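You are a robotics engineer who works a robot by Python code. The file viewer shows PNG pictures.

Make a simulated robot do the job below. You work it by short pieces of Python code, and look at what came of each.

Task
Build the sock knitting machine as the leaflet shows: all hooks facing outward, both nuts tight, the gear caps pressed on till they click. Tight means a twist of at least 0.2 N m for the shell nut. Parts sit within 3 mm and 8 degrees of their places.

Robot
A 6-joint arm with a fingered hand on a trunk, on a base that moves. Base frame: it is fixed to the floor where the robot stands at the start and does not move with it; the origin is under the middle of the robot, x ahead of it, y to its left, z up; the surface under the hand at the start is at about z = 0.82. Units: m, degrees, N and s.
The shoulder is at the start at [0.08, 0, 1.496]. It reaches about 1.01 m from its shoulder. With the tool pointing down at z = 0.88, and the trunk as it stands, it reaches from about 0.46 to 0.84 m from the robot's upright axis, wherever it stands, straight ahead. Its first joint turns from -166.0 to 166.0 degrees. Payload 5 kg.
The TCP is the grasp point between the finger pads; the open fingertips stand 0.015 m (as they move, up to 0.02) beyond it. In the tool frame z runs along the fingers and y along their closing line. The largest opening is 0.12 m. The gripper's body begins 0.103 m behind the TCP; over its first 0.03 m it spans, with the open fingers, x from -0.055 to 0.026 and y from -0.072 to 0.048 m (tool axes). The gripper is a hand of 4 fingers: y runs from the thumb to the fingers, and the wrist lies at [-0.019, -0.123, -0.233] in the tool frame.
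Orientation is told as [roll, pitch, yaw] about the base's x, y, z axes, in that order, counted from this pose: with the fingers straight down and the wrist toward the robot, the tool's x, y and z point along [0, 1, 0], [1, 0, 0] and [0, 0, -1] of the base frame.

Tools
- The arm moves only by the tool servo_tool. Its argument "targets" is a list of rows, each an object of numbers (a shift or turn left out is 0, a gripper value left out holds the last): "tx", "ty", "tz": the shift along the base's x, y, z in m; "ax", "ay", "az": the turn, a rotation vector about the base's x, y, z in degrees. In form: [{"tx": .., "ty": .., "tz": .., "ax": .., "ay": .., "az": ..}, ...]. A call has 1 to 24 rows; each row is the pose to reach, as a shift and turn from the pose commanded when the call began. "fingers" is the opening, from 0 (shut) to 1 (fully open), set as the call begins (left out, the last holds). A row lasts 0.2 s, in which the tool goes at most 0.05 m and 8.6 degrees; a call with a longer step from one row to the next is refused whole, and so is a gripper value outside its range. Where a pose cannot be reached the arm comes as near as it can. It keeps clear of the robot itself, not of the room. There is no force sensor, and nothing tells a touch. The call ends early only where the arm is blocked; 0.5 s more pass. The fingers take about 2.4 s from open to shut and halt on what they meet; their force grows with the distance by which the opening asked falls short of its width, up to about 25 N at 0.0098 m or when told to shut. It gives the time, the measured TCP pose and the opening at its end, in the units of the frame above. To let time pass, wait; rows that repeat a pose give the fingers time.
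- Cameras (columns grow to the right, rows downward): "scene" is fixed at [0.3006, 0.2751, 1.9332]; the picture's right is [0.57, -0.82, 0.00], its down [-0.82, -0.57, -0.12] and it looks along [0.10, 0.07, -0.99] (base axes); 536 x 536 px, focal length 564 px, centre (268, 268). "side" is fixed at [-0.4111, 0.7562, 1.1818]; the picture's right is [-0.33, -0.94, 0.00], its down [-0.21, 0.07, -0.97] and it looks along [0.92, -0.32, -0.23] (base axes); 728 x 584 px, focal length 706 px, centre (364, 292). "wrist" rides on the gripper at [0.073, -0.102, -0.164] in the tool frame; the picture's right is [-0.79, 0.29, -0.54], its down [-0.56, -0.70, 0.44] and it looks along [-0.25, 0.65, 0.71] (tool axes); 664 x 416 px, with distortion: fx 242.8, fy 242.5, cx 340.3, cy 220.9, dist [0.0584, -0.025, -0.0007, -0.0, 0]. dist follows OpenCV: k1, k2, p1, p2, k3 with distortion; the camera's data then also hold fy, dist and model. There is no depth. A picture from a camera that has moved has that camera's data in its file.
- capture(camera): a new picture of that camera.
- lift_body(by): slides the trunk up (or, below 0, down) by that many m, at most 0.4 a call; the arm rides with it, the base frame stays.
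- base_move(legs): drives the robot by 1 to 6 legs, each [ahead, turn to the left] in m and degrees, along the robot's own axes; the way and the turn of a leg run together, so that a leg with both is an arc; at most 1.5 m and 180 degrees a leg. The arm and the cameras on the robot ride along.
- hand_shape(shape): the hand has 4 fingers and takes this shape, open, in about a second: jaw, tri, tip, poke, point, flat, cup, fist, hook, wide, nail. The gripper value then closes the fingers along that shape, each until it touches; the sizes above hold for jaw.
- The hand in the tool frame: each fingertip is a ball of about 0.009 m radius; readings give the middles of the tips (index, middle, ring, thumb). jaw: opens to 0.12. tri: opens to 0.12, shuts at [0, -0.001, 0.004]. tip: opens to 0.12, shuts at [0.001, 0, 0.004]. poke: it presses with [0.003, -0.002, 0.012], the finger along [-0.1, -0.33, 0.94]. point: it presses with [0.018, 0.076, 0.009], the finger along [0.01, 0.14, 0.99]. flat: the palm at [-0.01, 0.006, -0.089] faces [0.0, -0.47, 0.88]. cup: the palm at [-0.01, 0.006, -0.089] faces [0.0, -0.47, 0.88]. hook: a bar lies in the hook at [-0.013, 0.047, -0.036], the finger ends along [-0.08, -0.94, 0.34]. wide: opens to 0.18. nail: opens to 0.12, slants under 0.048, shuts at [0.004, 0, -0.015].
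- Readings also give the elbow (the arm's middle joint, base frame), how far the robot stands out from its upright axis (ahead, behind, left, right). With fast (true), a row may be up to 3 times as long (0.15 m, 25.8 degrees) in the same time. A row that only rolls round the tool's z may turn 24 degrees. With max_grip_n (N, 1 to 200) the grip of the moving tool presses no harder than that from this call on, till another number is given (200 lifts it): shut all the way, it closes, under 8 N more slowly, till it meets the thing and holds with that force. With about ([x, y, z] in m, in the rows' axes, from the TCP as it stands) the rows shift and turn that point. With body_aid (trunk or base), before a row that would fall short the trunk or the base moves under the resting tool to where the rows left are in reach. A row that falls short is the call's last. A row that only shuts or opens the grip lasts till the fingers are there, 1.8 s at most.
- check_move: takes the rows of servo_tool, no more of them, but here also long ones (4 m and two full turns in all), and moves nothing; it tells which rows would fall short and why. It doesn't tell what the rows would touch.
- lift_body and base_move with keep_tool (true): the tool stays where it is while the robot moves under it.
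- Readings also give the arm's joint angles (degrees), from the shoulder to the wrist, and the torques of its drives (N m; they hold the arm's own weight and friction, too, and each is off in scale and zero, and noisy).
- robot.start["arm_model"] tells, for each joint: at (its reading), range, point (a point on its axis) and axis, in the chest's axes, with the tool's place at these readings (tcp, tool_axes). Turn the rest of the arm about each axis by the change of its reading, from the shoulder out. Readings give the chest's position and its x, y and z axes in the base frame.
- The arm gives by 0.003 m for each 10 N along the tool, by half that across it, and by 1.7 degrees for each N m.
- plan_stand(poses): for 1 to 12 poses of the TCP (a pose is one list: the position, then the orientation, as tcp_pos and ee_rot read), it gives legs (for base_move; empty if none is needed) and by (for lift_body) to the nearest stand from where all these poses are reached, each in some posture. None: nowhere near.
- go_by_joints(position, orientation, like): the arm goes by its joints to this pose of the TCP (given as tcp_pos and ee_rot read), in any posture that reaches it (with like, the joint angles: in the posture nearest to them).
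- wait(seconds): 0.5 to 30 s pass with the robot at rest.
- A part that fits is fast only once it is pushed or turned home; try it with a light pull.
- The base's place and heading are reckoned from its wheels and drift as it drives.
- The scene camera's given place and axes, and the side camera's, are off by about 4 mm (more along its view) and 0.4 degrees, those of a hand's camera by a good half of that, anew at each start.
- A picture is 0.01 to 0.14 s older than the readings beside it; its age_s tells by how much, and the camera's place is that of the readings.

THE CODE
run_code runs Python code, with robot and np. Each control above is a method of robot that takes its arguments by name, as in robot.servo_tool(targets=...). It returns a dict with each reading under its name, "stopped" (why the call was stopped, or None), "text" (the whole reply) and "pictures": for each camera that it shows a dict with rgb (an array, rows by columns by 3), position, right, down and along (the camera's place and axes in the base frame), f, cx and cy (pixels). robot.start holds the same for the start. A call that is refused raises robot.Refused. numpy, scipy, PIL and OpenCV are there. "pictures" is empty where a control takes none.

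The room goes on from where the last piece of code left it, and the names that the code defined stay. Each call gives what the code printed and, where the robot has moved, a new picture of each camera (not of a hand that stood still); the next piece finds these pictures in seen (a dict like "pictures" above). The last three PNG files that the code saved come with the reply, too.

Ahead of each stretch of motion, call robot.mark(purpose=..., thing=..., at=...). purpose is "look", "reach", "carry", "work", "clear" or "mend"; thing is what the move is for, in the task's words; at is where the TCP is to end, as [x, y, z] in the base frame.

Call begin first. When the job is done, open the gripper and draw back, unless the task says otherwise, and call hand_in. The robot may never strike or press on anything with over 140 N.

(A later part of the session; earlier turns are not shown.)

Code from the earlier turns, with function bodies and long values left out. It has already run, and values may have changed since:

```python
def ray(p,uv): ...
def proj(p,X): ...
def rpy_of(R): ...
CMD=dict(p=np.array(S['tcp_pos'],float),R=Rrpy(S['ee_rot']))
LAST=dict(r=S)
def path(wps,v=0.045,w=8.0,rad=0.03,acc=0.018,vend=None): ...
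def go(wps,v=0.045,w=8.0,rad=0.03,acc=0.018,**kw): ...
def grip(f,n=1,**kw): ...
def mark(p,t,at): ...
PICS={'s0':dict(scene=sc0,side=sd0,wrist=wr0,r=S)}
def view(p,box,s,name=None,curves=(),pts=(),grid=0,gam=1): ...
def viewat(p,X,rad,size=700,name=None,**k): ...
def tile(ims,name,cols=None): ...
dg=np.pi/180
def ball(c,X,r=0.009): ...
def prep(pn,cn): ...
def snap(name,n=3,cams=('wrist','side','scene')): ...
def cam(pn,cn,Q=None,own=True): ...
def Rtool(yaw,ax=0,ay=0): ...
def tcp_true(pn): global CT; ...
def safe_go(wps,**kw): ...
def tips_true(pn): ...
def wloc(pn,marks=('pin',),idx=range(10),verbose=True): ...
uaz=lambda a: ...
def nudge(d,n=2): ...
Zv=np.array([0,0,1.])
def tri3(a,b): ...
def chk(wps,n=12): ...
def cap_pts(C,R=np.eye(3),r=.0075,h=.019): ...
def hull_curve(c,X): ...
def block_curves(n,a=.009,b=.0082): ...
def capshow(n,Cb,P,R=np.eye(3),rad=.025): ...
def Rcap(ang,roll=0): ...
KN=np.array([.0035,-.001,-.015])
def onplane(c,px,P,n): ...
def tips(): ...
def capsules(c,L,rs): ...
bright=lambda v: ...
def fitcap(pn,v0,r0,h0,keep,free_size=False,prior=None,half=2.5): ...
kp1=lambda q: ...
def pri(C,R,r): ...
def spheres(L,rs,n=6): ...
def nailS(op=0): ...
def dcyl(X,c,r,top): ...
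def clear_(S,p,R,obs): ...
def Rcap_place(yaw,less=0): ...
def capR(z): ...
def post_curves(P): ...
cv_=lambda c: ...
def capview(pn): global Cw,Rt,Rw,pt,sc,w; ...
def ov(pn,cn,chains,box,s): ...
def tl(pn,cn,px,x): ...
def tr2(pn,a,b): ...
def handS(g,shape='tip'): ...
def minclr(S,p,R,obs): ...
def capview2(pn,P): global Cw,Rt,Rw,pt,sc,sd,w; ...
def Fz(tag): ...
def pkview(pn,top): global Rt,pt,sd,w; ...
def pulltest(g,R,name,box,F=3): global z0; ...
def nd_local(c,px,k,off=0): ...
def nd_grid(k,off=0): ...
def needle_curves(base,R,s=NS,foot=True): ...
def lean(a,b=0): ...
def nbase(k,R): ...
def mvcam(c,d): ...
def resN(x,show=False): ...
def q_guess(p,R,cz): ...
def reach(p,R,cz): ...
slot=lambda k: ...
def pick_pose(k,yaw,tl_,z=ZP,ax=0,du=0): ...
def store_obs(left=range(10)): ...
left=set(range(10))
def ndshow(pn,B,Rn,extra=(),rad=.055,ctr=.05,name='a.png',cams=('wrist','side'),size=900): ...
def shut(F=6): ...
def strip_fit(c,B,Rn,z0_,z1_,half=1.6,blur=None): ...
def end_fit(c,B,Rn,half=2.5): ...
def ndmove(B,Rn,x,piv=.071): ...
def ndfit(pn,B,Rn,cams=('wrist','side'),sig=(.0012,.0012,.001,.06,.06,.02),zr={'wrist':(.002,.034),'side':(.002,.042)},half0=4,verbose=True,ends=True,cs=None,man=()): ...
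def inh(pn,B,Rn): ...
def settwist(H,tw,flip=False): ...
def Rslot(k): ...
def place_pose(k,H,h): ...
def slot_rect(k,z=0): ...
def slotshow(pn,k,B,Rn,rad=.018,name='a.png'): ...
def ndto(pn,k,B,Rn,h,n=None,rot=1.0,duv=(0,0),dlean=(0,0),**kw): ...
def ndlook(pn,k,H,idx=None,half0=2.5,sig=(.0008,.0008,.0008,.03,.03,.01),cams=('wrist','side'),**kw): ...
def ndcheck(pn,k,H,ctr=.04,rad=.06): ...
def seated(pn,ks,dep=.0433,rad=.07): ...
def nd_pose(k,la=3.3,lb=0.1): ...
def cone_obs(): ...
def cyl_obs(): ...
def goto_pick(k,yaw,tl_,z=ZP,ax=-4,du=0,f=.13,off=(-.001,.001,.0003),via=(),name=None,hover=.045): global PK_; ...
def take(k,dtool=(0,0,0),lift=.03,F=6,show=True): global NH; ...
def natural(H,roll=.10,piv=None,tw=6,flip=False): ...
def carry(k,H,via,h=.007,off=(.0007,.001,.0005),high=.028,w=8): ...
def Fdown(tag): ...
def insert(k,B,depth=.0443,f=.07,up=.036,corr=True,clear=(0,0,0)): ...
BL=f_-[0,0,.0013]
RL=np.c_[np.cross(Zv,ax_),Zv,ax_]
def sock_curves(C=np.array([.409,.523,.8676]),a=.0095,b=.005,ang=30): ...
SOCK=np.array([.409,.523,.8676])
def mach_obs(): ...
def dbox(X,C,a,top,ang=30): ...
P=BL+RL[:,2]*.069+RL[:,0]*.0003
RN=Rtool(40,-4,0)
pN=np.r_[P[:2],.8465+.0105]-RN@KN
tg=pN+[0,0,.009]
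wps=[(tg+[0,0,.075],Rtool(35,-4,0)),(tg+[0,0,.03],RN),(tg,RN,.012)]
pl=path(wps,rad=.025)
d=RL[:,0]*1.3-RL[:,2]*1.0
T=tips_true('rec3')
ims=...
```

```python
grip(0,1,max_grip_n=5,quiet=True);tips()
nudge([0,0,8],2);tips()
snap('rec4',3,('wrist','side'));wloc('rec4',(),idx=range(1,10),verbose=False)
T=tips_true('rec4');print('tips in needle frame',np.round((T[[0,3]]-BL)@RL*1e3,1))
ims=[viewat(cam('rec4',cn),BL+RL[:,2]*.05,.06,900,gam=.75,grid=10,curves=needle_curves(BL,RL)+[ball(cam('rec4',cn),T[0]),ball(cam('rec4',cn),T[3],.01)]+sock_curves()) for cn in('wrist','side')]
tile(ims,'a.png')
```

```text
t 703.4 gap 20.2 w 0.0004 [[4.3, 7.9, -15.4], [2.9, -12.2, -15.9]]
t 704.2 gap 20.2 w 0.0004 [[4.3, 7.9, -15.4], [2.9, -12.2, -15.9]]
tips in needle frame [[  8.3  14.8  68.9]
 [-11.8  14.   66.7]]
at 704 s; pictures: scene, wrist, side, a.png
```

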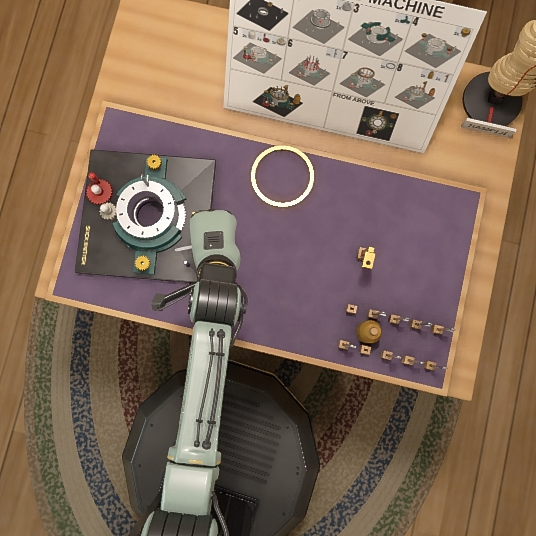

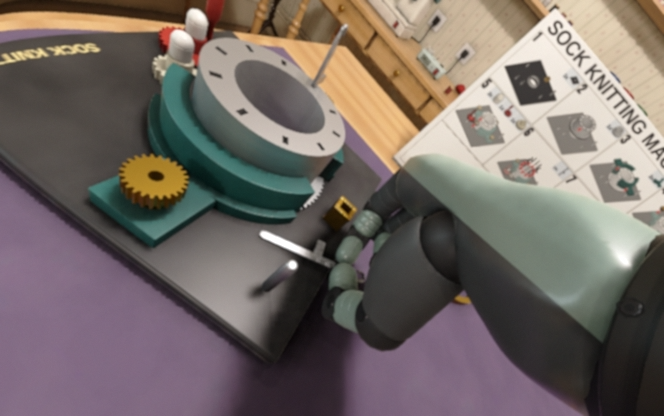

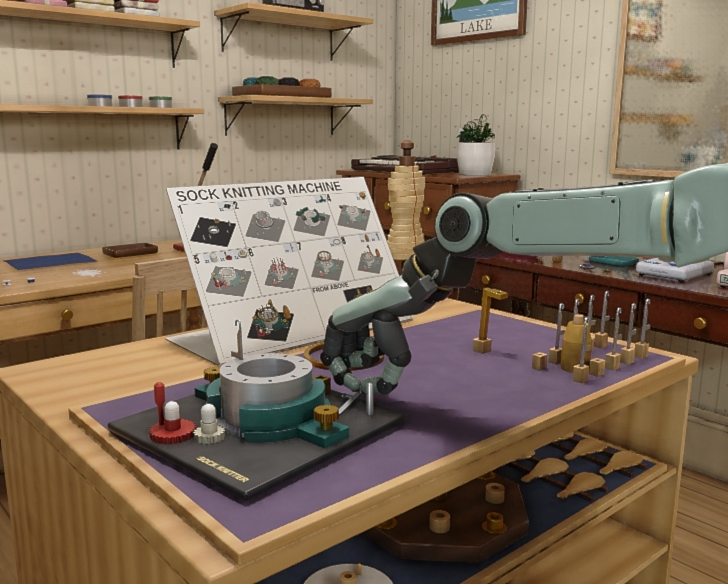

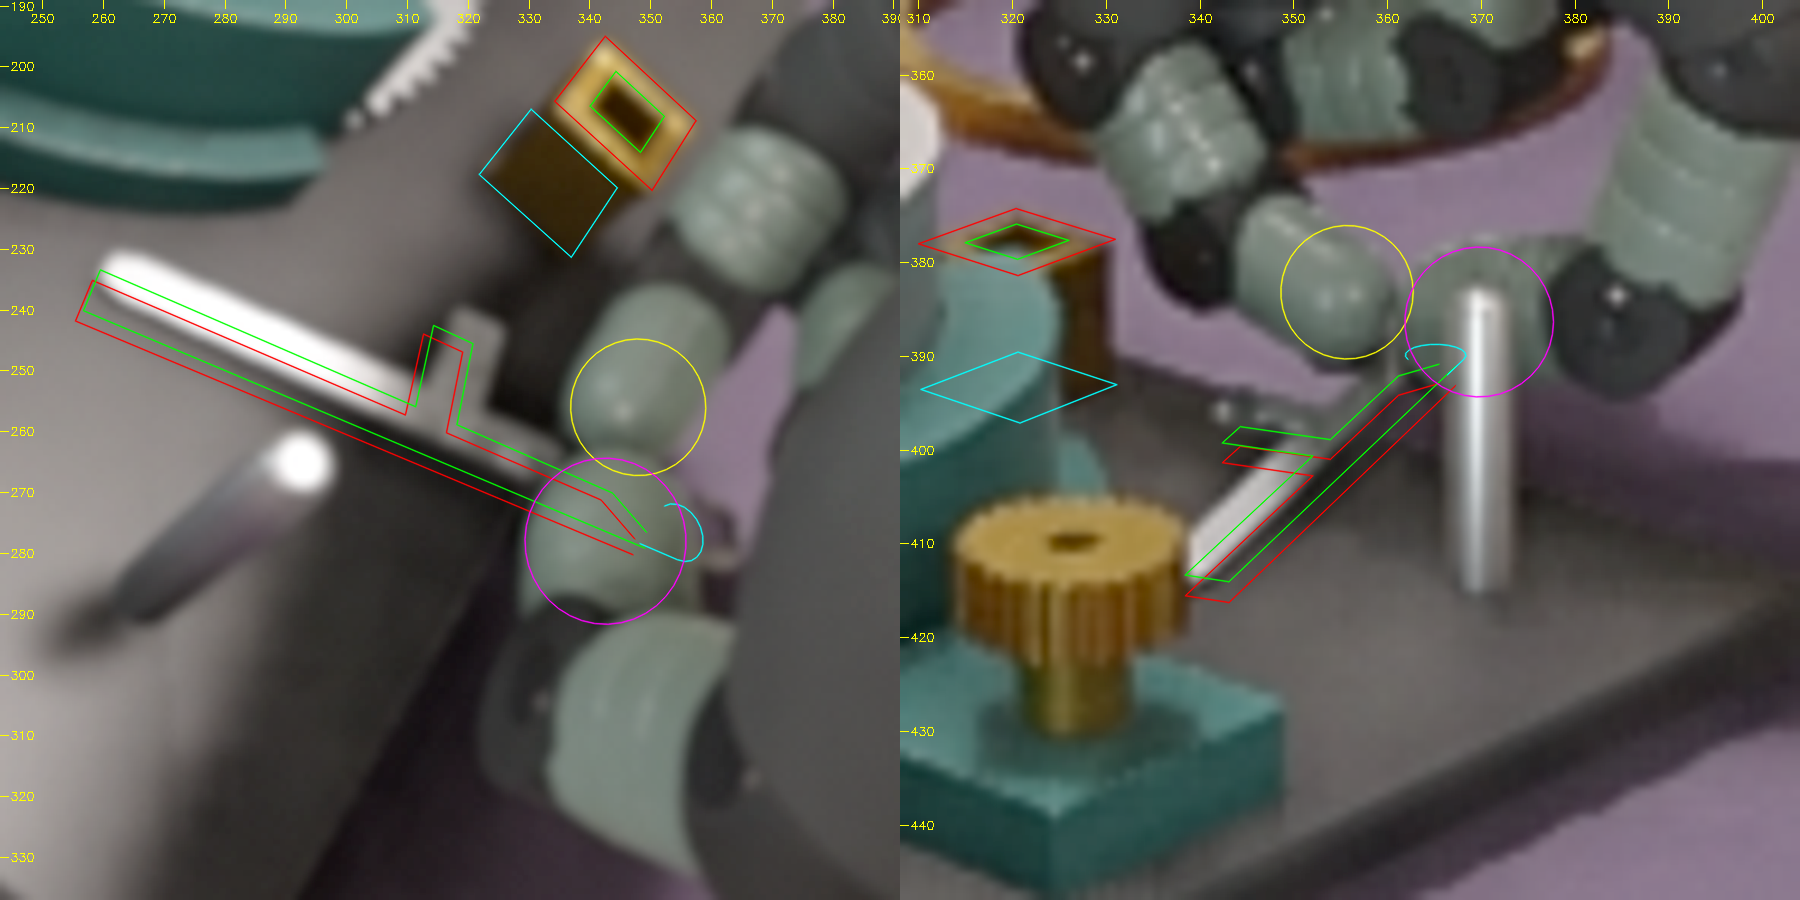

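```python
B0,R0_=ndmove(BL,RL,np.array([-.0015,.006,0,-.09,0,-.0]),piv=.069)
print(np.round(B0,4))
B4,R4=ndfit('rec4',B0,R0_,sig=(.002,.002,.001,.08,.08,.1),zr={'wrist':(.002,.042),'side':(.004,.036)},half0=4)
print('foot',np.round(B4,4),'axis',np.round(R4[:,2],3),'u',np.round(R4[:,0],3));H4=inh('rec4',B4,R4)
T=tips_true('rec4');print('tips in needle frame',np.round((T[[0,3]]-B4)@R4*1e3,1))
ndshow('rec4',B4,R4,rad=.06)
```

```text
[0.3295 0.5189 0.8476]
fit [0.6 1.  0.1] [ 0.1 -3.2 -0.1] [('w', 6, -0.1), ('w', 14, 0.1), ('w', 22, 0.3), ('w', 30, -0.2), ('w', 38, -0.3), ('s', 8, -0.7), ('s', 16, 0.0), ('s', 24, 0.8), ('s', 32, 0.7)] [('w', -0.1), ('s', 0.1)]
foot [0.3326 0.5224 0.8487] axis [ 0.726 -0.682  0.088] u [0.685 0.729 0.004]
in hand: foot [ 70.8 -10.3  -2.5] axis [-0.988  0.128 -0.081] hook [0.123 0.991 0.06 ]
tips in needle frame [[  9.    7.9  69.1]
 [-11.1   7.2  68. ]]
at 704 s; pictures: a.png
```

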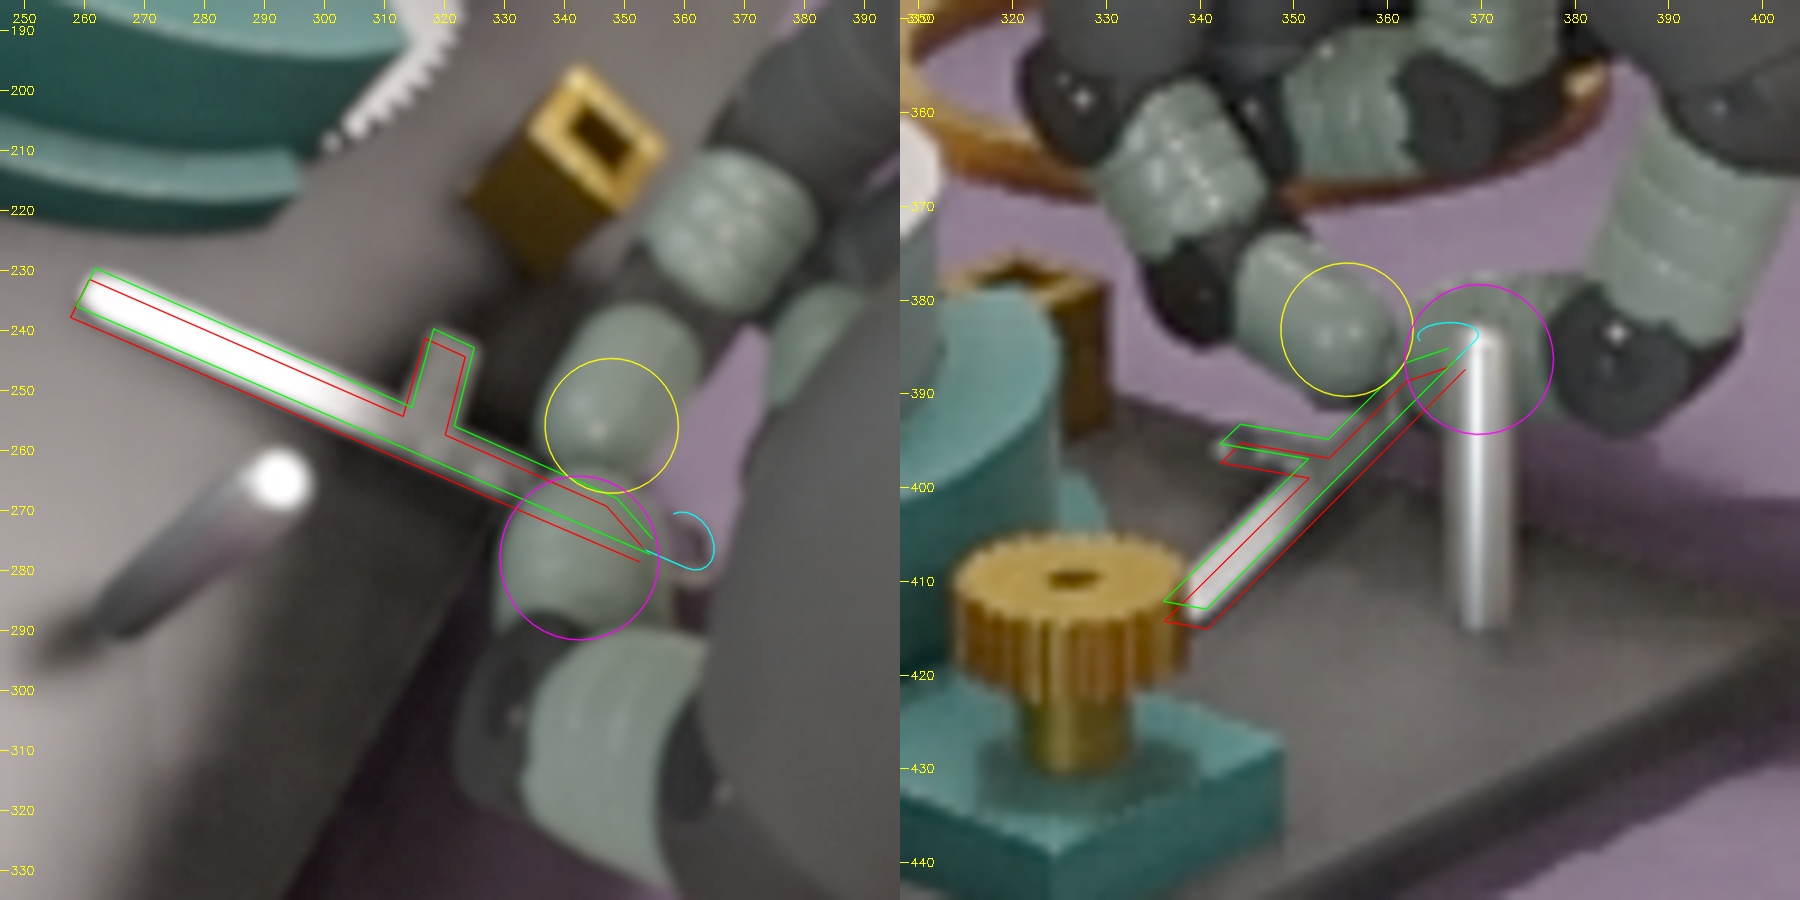

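```python
nudge([0,0,14],2);tips()
def heldfit(pn,H,sig=(.0006,.0006,.001,.1,.08,.08),idx=range(1,10),half0=4,loc=True,**kw):
    snap(pn,3,('wrist','side'))
    if loc: wloc(pn,(),idx=idx,verbose=False)
    else: prep(pn,'wrist')
    p,R=tcp_true(pn);B,Rn=ndfit(pn,p+R@H[0],R@H[1],sig=sig,zr={'wrist':(.002,.042),'side':(.002,.042)},half0=half0,**kw)
    print('foot',np.round(B,4),'axis',np.round(Rn[:,2],3),'u',np.round(Rn[:,0],3));H1=inh(pn,B,Rn);ndshow(pn,B,Rn,rad=.06,extra=sock_curves());return B,Rn,H1
B5,R5,H5=heldfit('rec5',H4)
```

```text
t 705.0 gap 20.2 w 0.0003 [[4.3, 7.9, -15.4], [2.9, -12.2, -15.9]]
fit [ 0.  -0.   1.1] [-4.6  1.6 -0.1] [('w', 6, -0.2), ('w', 14, -0.2), ('w', 22, 0.0), ('w', 30, 0.3), ('w', 38, 0.3), ('s', 6, 0.2), ('s', 14, 0.5), ('s', 22, -0.2), ('s', 30, -0.8), ('s', 38, -0.8)] [('w', -0.2)]
foot [0.3326 0.5198 0.8558] axis [ 0.738 -0.654  0.167] u [ 0.663  0.748 -0.001]
in hand: foot [ 68.7 -12.3   2.9] axis [-0.974  0.159 -0.159] hook [0.151 0.986 0.065]
at 705 s; pictures: scene, wrist, side, a.png
```

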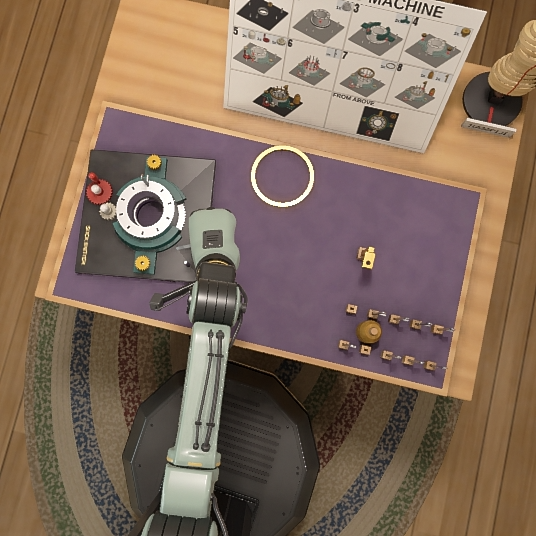

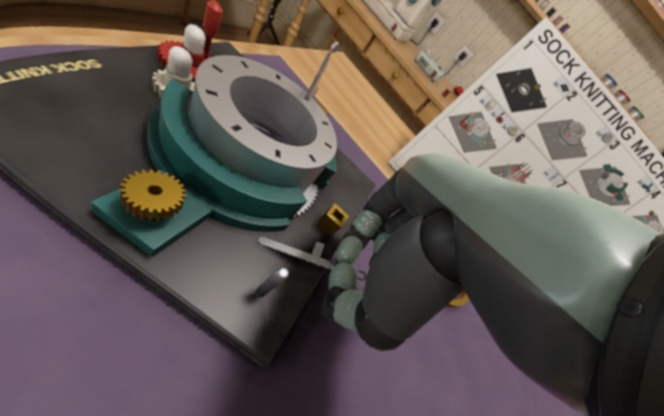

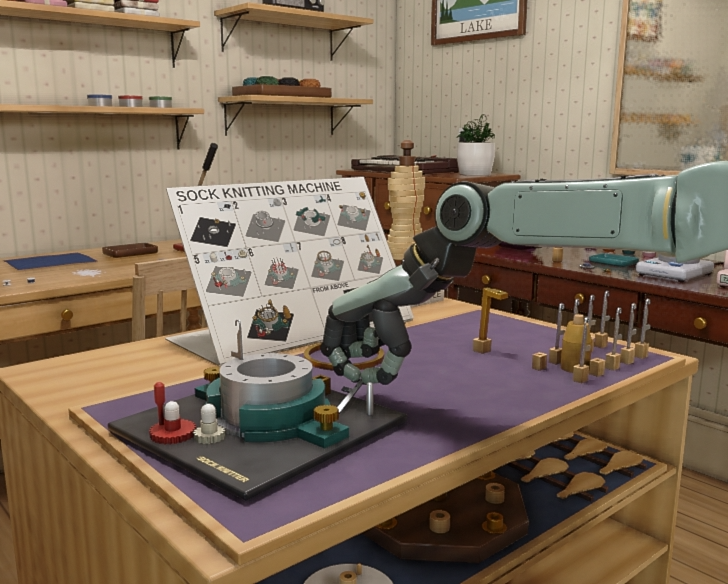

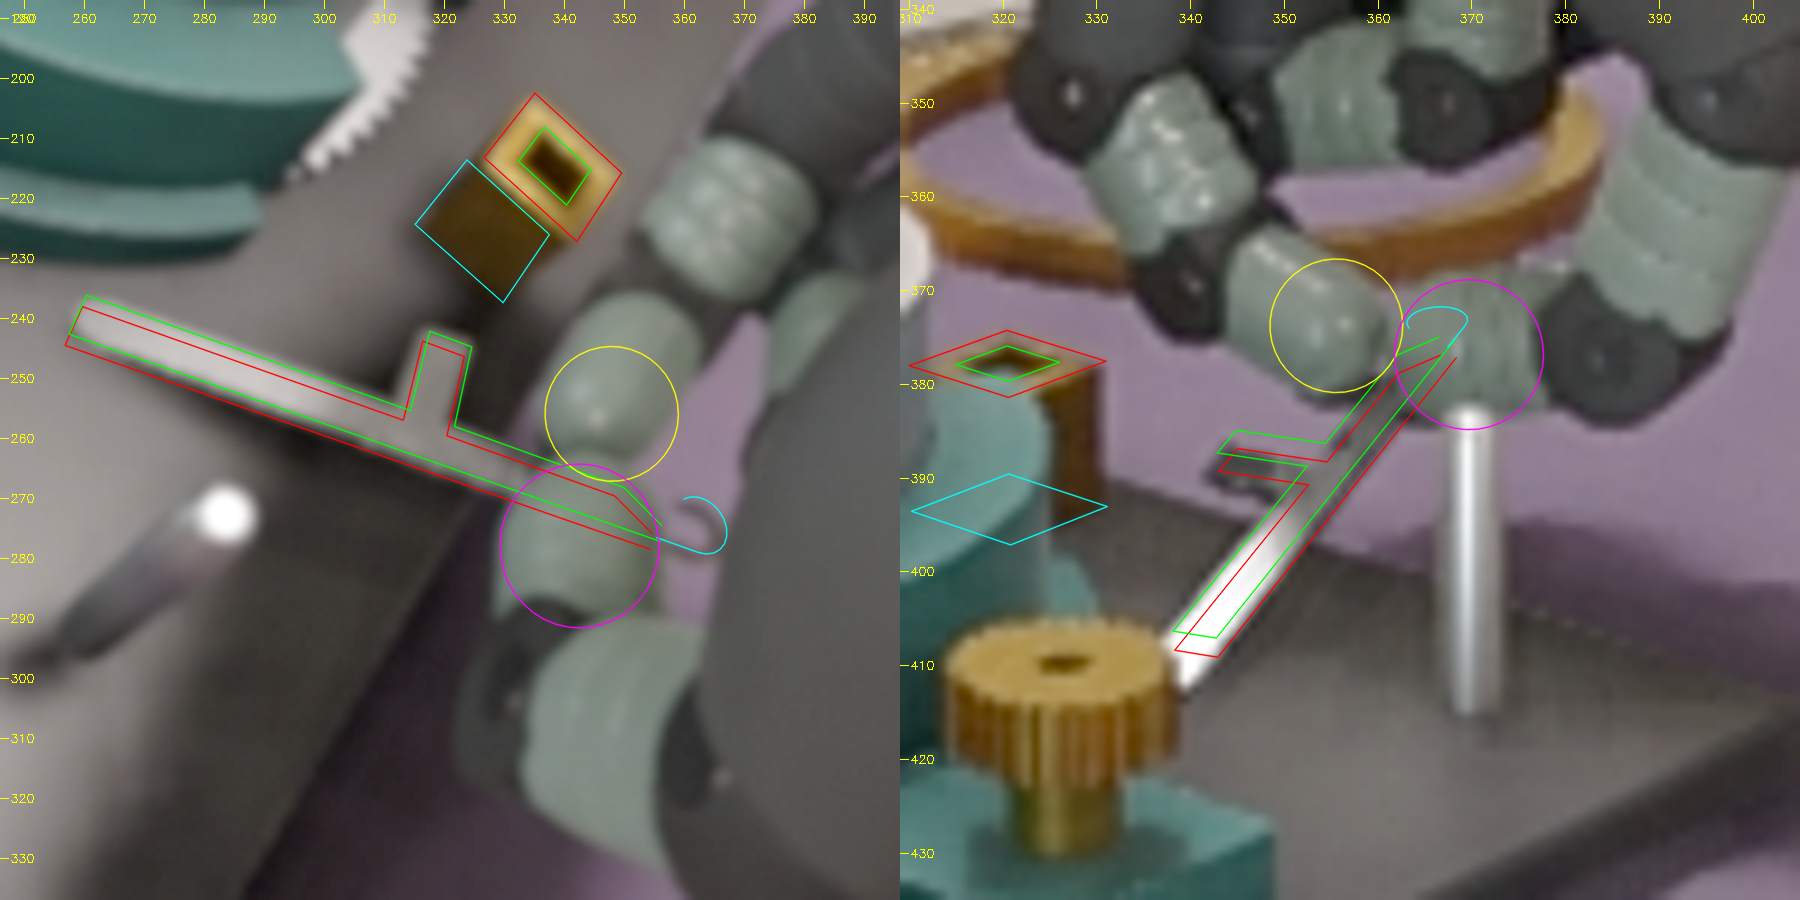

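```python
B0,R0_=ndmove(B5,R5,np.array([0,-.0005,-.001,-.07,-.04,-.0]),piv=.069)
B5,R5=ndfit('rec5',B0,R0_,sig=(.001,.001,.0015,.08,.08,.1),zr={'wrist':(.002,.042),'side':(.006,.036)},half0=3,man=[('side',(.016,0,.0465),(342.5,390))])
print('foot',np.round(B5,4),'axis',np.round(R5[:,2],3),'u',np.round(R5[:,0],3));H5=inh('rec5',B5,R5)
T=tips_true('rec5');print('tips in needle frame',np.round((T[[0,3]]-B5)@R5*1e3,1))
ndshow('rec5',B5,R5,rad=.06)
```

```text
fit [ 0.7  0.1 -2.2] [ 3.   2.2 -5.9] [('w', 6, -0.2), ('w', 14, -1.2), ('w', 22, -0.8), ('w', 30, 0.2), ('w', 38, 0.1), ('s', 10, 0.8), ('s', 18, 0.7), ('s', 26, 0.3)] [('w', -0.0), ('s', 0.0)]
foot [0.3311 0.5225 0.8537] axis [ 0.733 -0.655  0.183] u [ 0.677  0.729 -0.102]
in hand: foot [ 71.6 -11.9   5.1] axis [-0.972  0.155 -0.175] hook [0.126 0.978 0.166]
tips in needle frame [[  7.4   9.4  72.1]
 [-12.5   6.8  70.4]]
at 705 s; pictures: a.png
```

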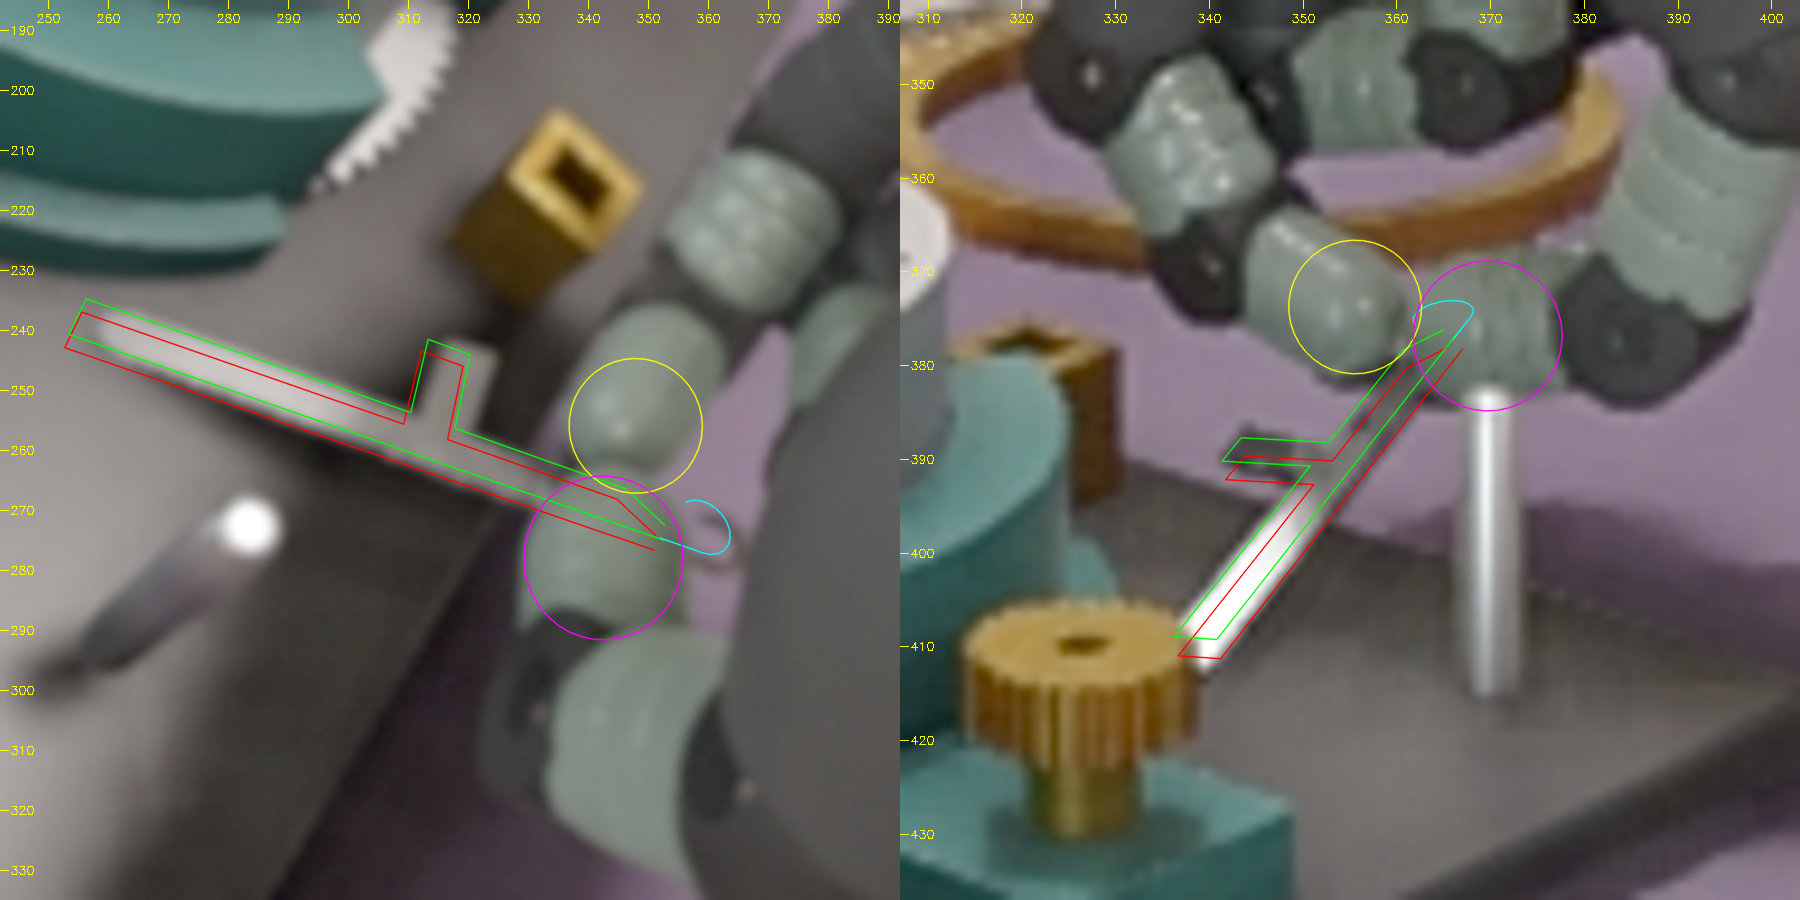

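```python
def tri2(pn,uw,us):
    A=[];b=[]
    for cn,uv in(('wrist',uw),('side',us)):
        c=cam(pn,cn);d=ray(c,uv);d=np.ravel(d[1] if isinstance(d,tuple) else d);d/=np.linalg.norm(d);M=(np.eye(3)-np.outer(d,d))*(1 if cn=='wrist' else .7);A.append(M);b.append(M@c['position'])
    X=np.linalg.lstsq(np.vstack(A),np.concatenate(b),rcond=None)[0];return X,np.round(np.r_[proj(cam(pn,'wrist'),X)-uw,proj(cam(pn,'side'),X)-us],1)
for pn,pts in(('rec5',[((258.5,240),(338.5,411.5)),((321,244.2),(342.3,389.8))]),('rec4',[((260,234),(338,413.7)),((321.5,242),(342.5,396))])):
    for uw,us in pts:
        X,e=tri2(pn,uw,us);print(pn,np.round(X,4),e)
tile([view(PICS[pn]['side'],(325,375,375,425),12,gam=.6,grid=5) for pn in('rec2','rec4','rec5')]+[view(PICS[pn]['wrist'],(245,215,305,275),10,gam=.8,grid=5) for pn in('rec2','rec4','rec5')],'a.png',3)
```

```text
rec5 [0.3351 0.5219 0.8505] [-0.1  0.2 -0.3 -0.2]
rec5 [0.3817 0.5026 0.8588] [-0.1  0.2 -0.2 -0.2]
rec4 [0.333  0.5226 0.8482] [ 0.1 -0.2  0.2  0.2]
rec4 [0.3792 0.5029 0.8513] [-0.  0. -0. -0.]
at 705 s; pictures: a.png
```

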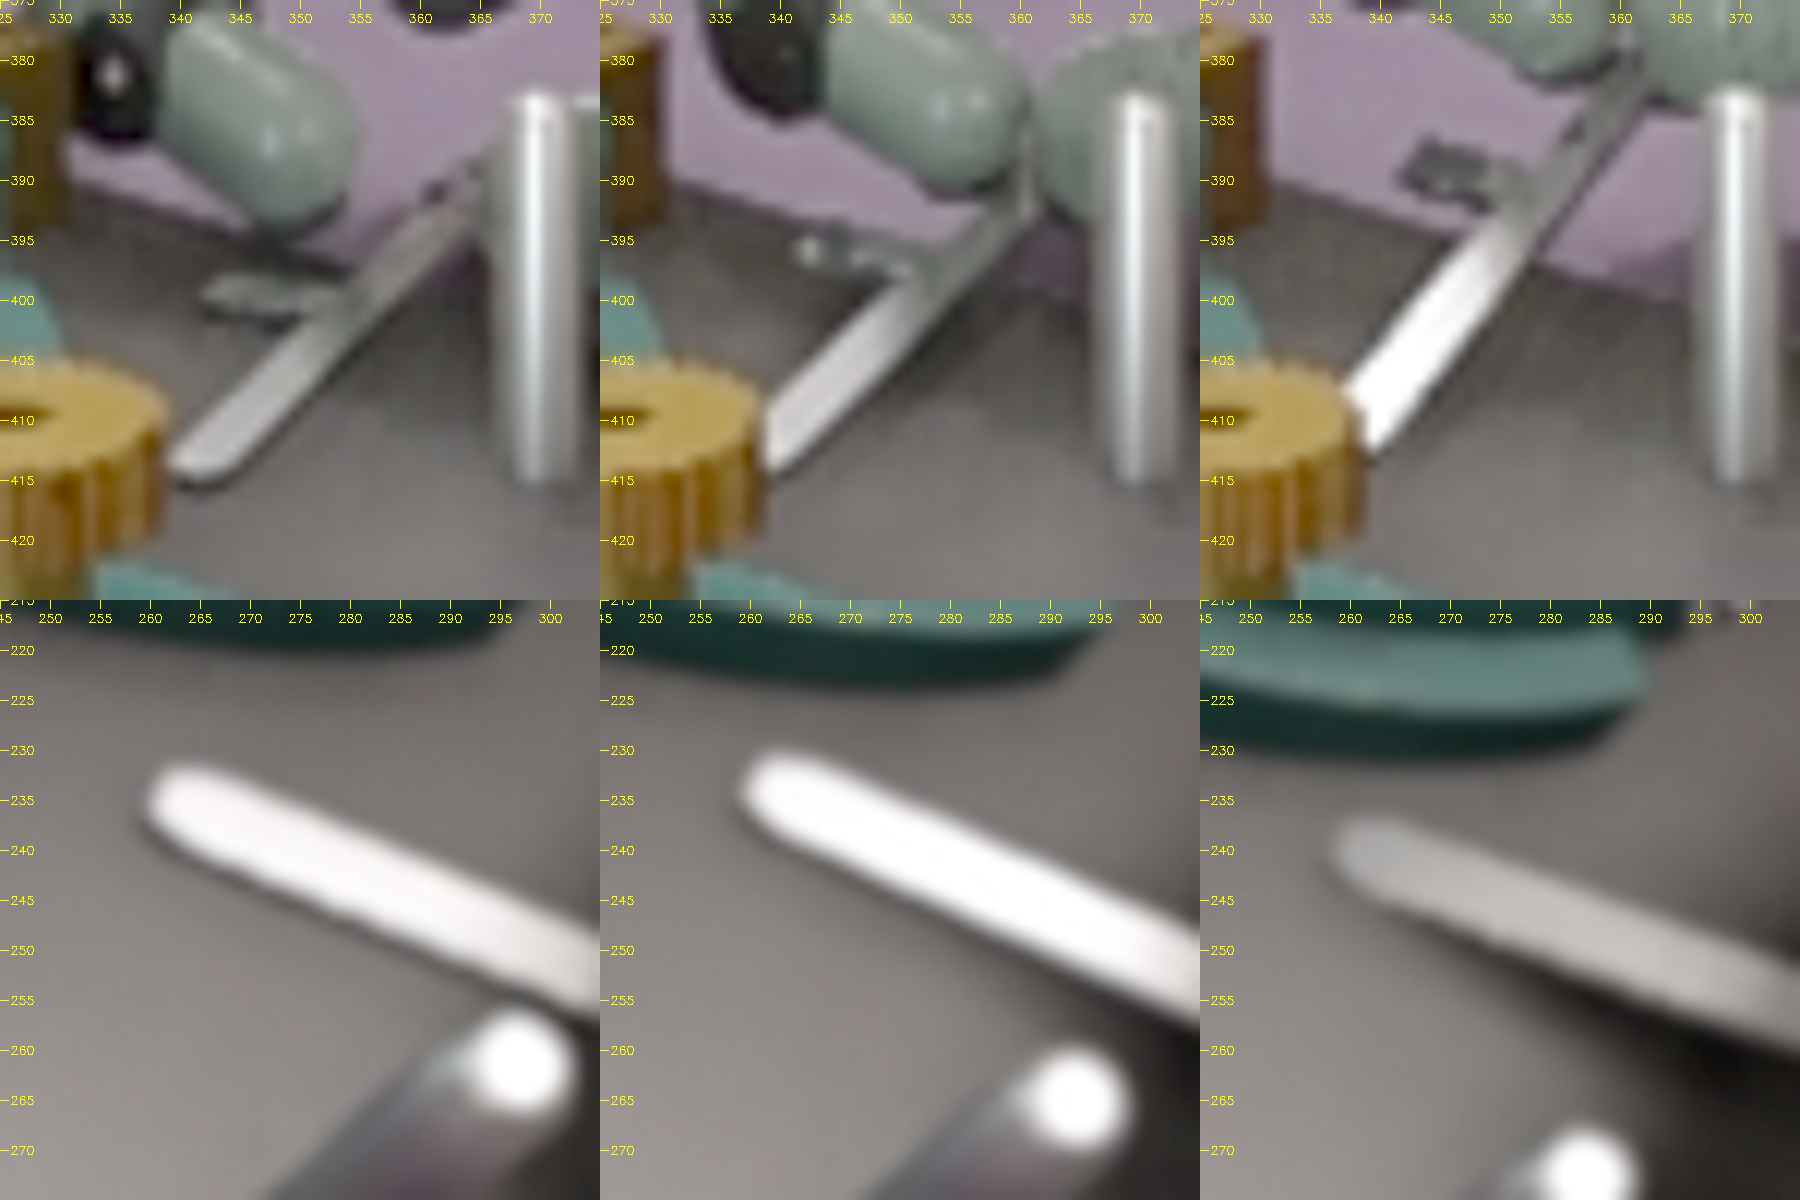

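```python
grip(0,1,max_grip_n=9,quiet=True);tips()
snap('rec6',3,('wrist','side'))
nudge([0,0,12],2);tips()
snap('rec7',3,('wrist','side'));wloc('rec7',(),idx=range(1,10),verbose=False)
tile([view(PICS[pn]['side'],(325,355,385,415),10,gam=.6,grid=5) for pn in('rec5','rec6','rec7')]+[view(PICS[pn]['wrist'],(250,200,370,320),5,gam=.8,grid=10) for pn in('rec5','rec6','rec7')],'a.png',3)
```

```text
t 705.7 gap 18.7 w 0.0001 [[4.7, 7.9, -14.7], [3.9, -10.8, -15.6]]
t 706.5 gap 18.7 w 0.0001 [[4.7, 7.9, -14.7], [3.9, -10.8, -15.6]]
at 707 s; pictures: scene, wrist, side, a.png
```

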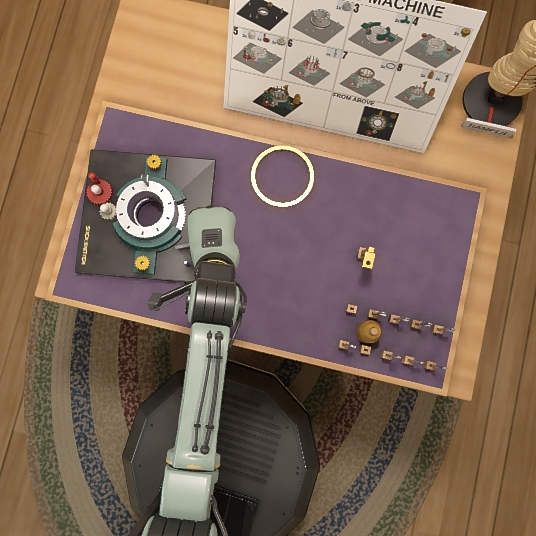

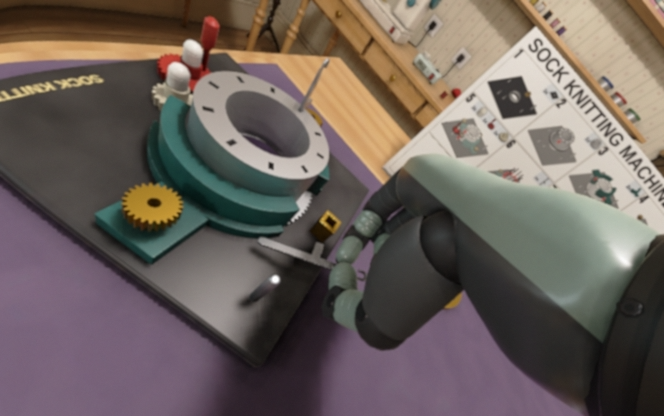

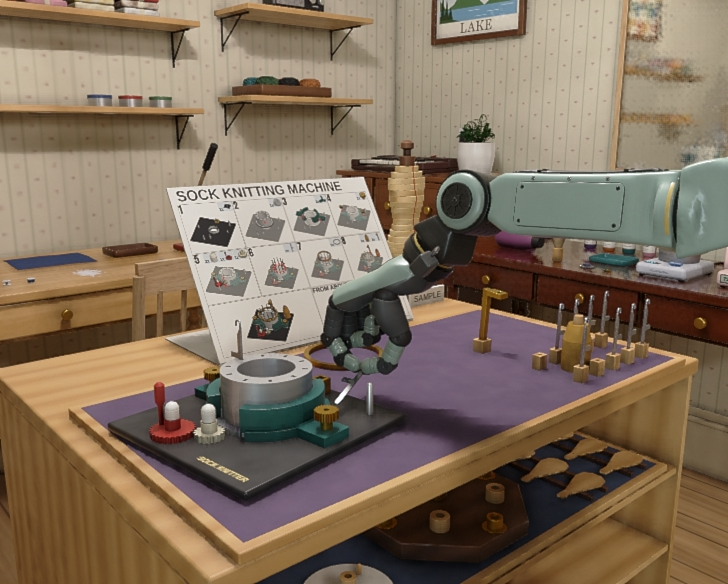

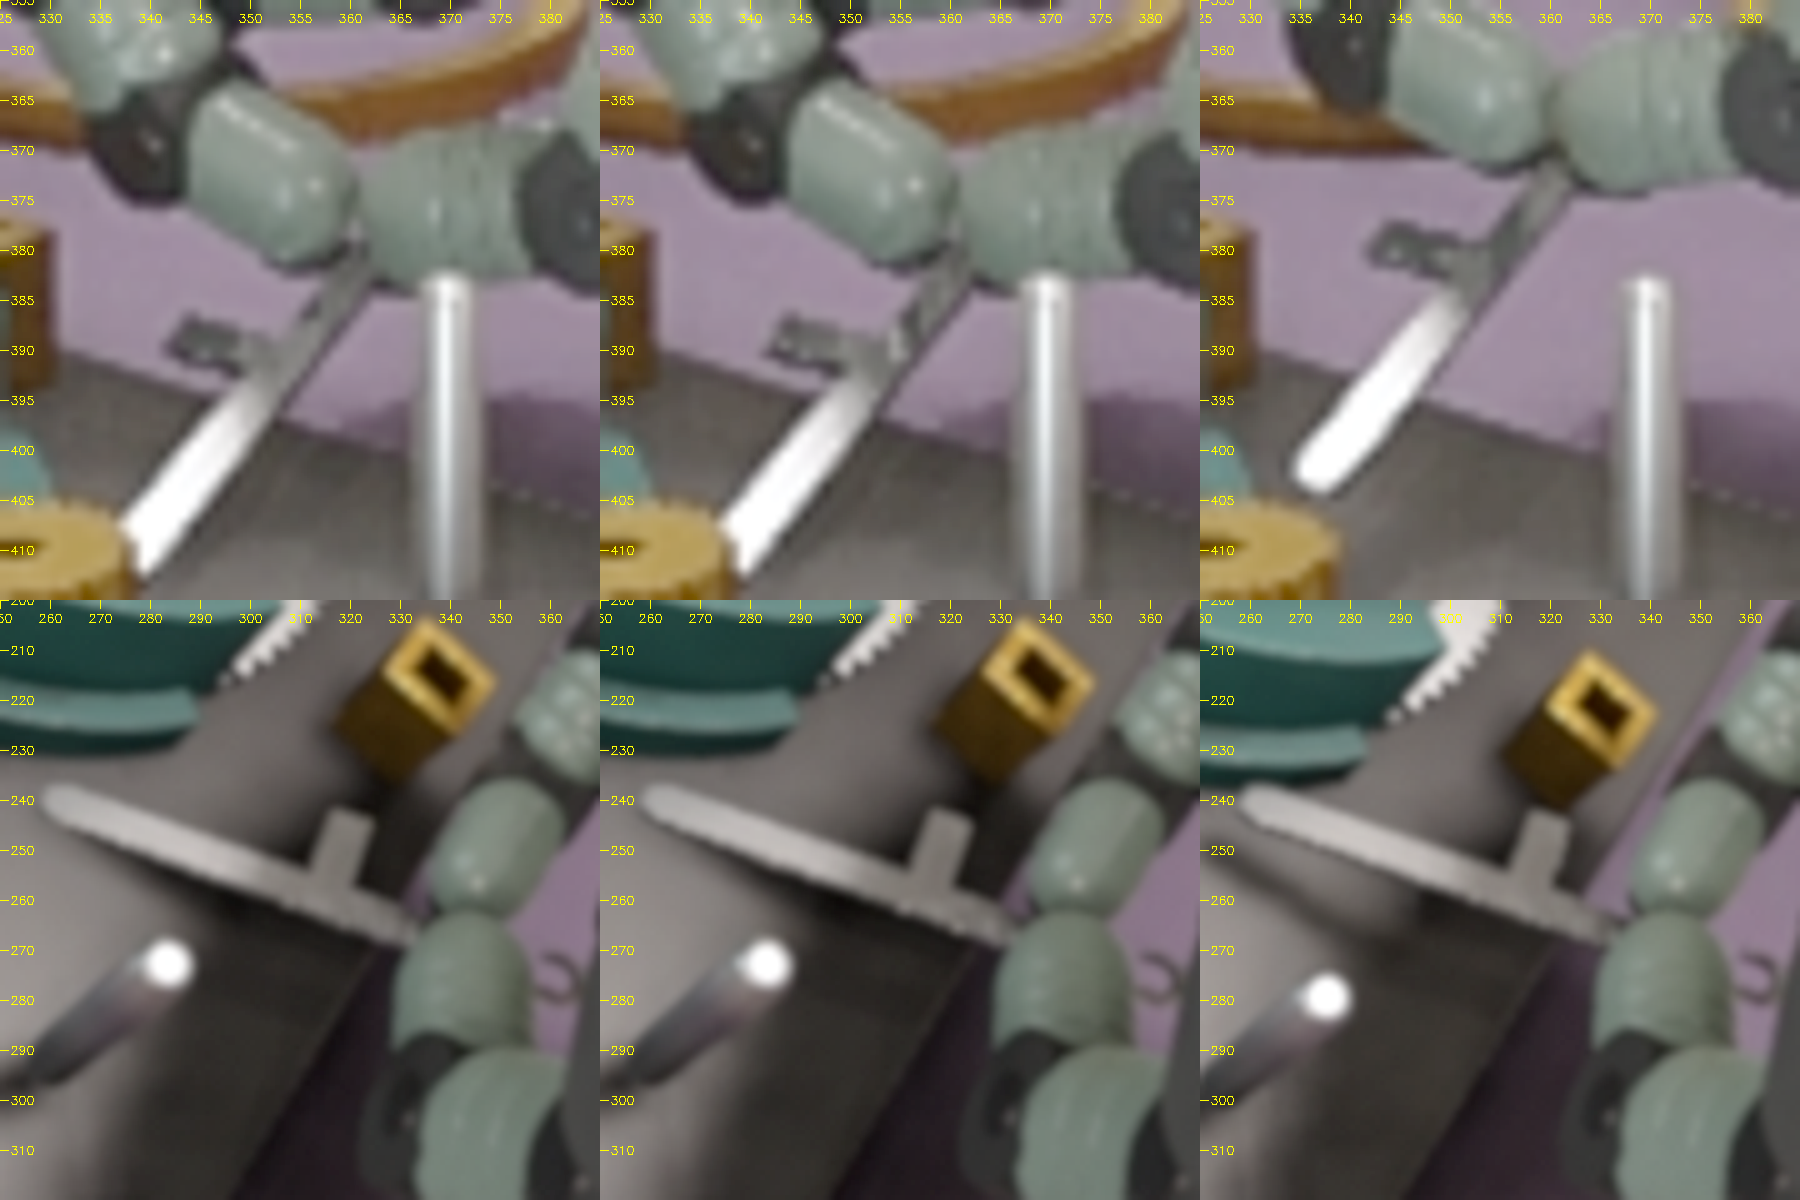

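```python
X1,e1=tri2('rec7',(258.6,240.3),(336.2,403.8));X2,e2=tri2('rec7',(321.2,243.8),(342.3,380));print(np.round(X1,4),e1,np.round(X2,4),e2)
p,R=tcp_true('rec7');B0,R0_=p+R@H5[0],R@H5[1];B0,R0_=ndmove(B0,R0_,np.array([0,-.002,.003,-.05,0,.05]),piv=.069)
B7,R7=ndfit('rec7',B0,R0_,sig=(.002,.003,.003,.1,.1,.1),zr={'wrist':(.002,.042),'side':(.002,.036)},half0=3,man=[('side',(.016,0,.0465),(342.3,380)),('wrist',(.016,.0005,.0465),(321.0,243.6)),('wrist',(0,.0005,0),(258.6,240.3)),('side',(0,0,0),(336.2,403.8)),('wrist',(.0024,0,.0917),(364.5,276))])
print('foot',np.round(B7,4),'axis',np.round(R7[:,2],3),'u',np.round(R7[:,0],3));H7=inh('rec7',B7,R7)
T=tips_true('rec7');print('tips in needle frame',np.round((T[[0,3]]-B7)@R7*1e3,1))
ndshow('rec7',B7,R7,rad=.06)
```

```text
[0.3373 0.5235 0.8593] [ 0.1 -0.2  0.2  0.1] [0.3819 0.5026 0.8719] [-0.1  0.3 -0.4 -0.3]
fit [ 1.5 -1.6 -0.9] [-1.  -3.5  7.5] [('w', 6, -0.2), ('w', 14, -0.5), ('w', 22, -0.5), ('w', 30, -0.2), ('w', 38, 0.5), ('s', 6, 0.7), ('s', 14, 1.4), ('s', 22, 0.6), ('s', 30, 0.6)] [('w', 0.1), ('s', 1.3)]
foot [0.3373 0.5236 0.8593] axis [ 0.681 -0.688  0.249] u [0.692 0.717 0.089]
in hand: foot [68.5 -6.5 13.2] axis [-0.965  0.1   -0.244] hook [ 0.109  0.994 -0.024]
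tips in needle frame [[  8.   11.   69.8]
 [-10.6  12.6  68.9]]
at 707 s; pictures: a.png
```

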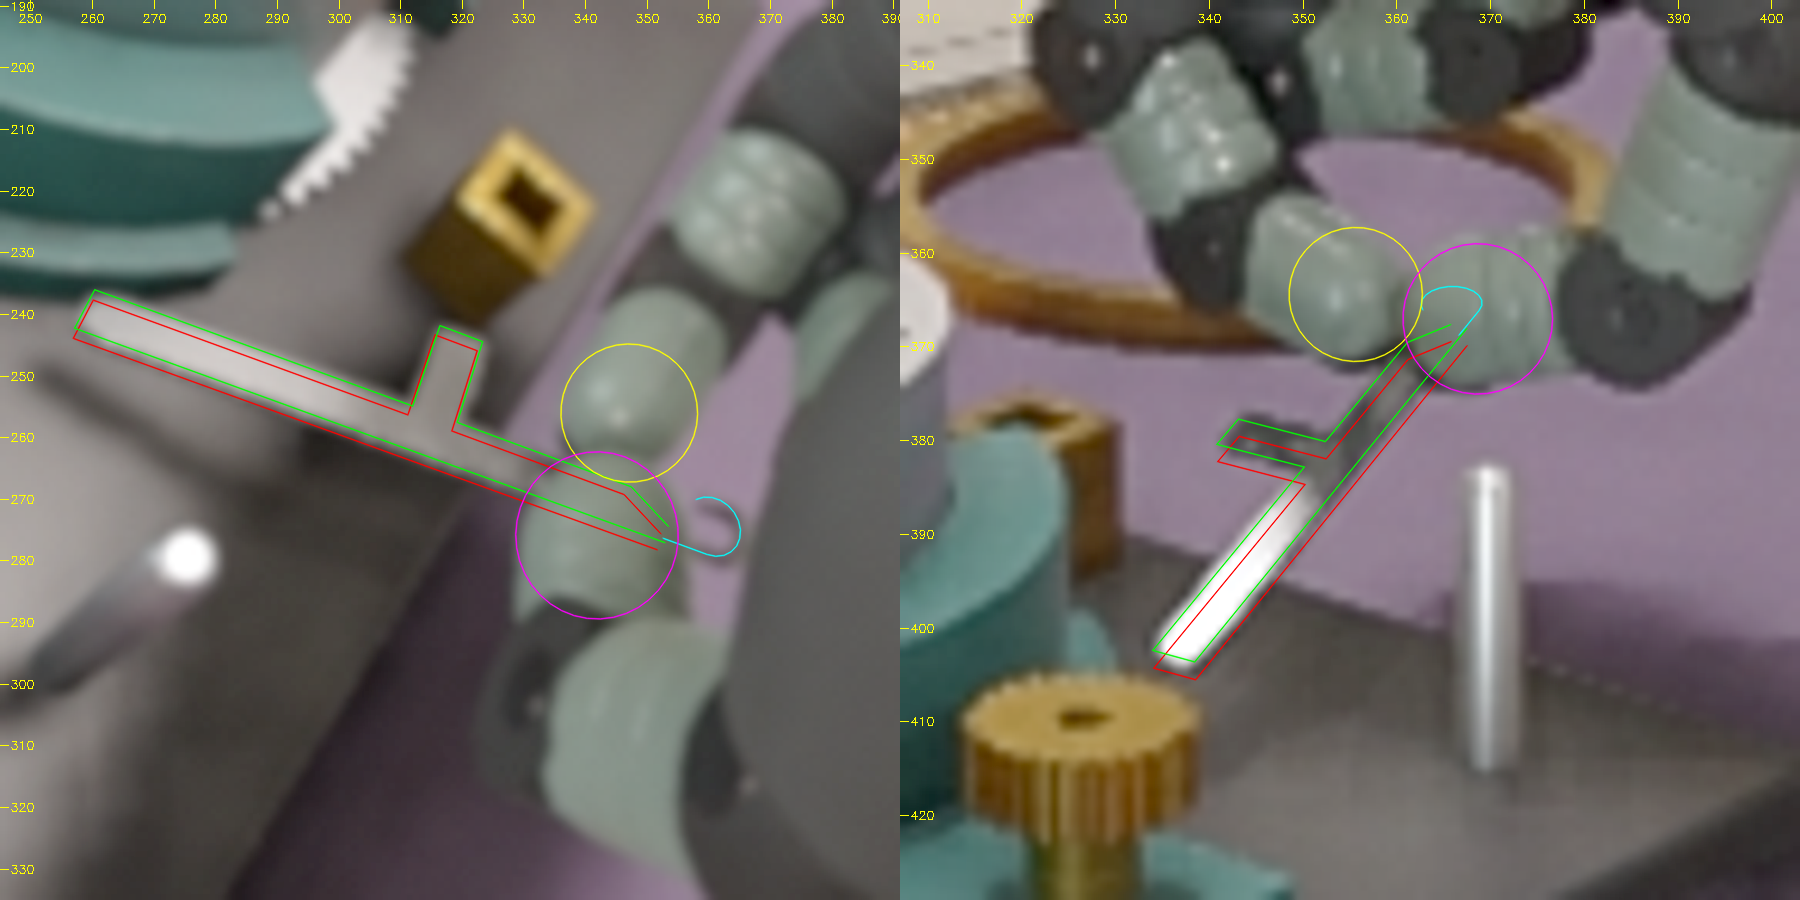

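```python
def Rnd(phi,psi):
    u=uaz(psi);z=np.cos(phi*dg)*uaz(psi-90)+np.sin(phi*dg)*Zv;return np.c_[u,np.cross(z,u),z]
HR=(np.array([.0695,-.0075,.0115]),H7[1])
def hold_pose(F,Rn,H): R=Rn@H[1].T;return np.array(F)-R@H[0],R
w1=hold_pose([.365,.512,.876],Rnd(26,52),HR);w2=hold_pose(SOCK+[0,0,.012]+uaz(-28)*.002,Rnd(50,62),HR);w3=hold_pose(SOCK+[0,0,.005]+uaz(-28)*.002,Rnd(50,62),HR)
wf=hold_pose(SOCK+[0,0,-.014],Rnd(82,62),HR)
print([np.round(rpy_of(w[1])) for w in(w1,w2,wf)],[np.round(reach(*w,1.558)[::2],3) for w in(w1,w2,wf)])
S=handS(19,'nail');ob={**mach_obs(),**store_obs(left)};ob['ring']=((.578,.438),.063,.841)
wps=[(w1[0],w1[1],.012),(w2[0],w2[1],.012),(w3[0],w3[1],.005)];pl=path(wps,rad=.02,w=4,acc=.004)
print(len(pl),[minclr(S,p_,R_,ob) for p_,R_ in pl[::2]],minclr(S,*wf,ob),((wf[0]+S[:,:3]@wf[1].T)[:,2]-S[:,3]).min())
print(np.round([p_+R_@HR[0] for p_,R_ in pl[::2]],3).tolist())
for yaw in(-20,-28,-35,-45): print(yaw,np.round(reach(SOCK+[0,0,.046],Rtool(yaw,-4,0),1.558)[::2],3))
```

```text
[array([-12.,   0.,  46.]), array([-36.,  -3.,  56.]), array([-68.,  -5.,  58.])] [array([51.407,  0.562]), array([54.224,  0.574]), array([65.565,  0.645])]
15 [('sock', 26), ('sock', 33), ('sock', 43), ('sock', 50), ('sock', 56), ('sock', 63), ('cyl', 65), ('h0', 60)] ('cyl', 21) 0.8872269680220594
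[[0.34, 0.524, 0.863], [0.349, 0.52, 0.868], [0.364, 0.515, 0.875], [0.376, 0.515, 0.876], [0.39, 0.518, 0.877], [0.402, 0.521, 0.878], [0.409, 0.522, 0.879], [0.411, 0.522, 0.873]]
-20 [35.126  0.608]
-28 [30.033  0.621]
-35 [25.822  0.633]
-45 [20.334  0.652]
at 707 s; pictures: none, as the robot has not moved
```

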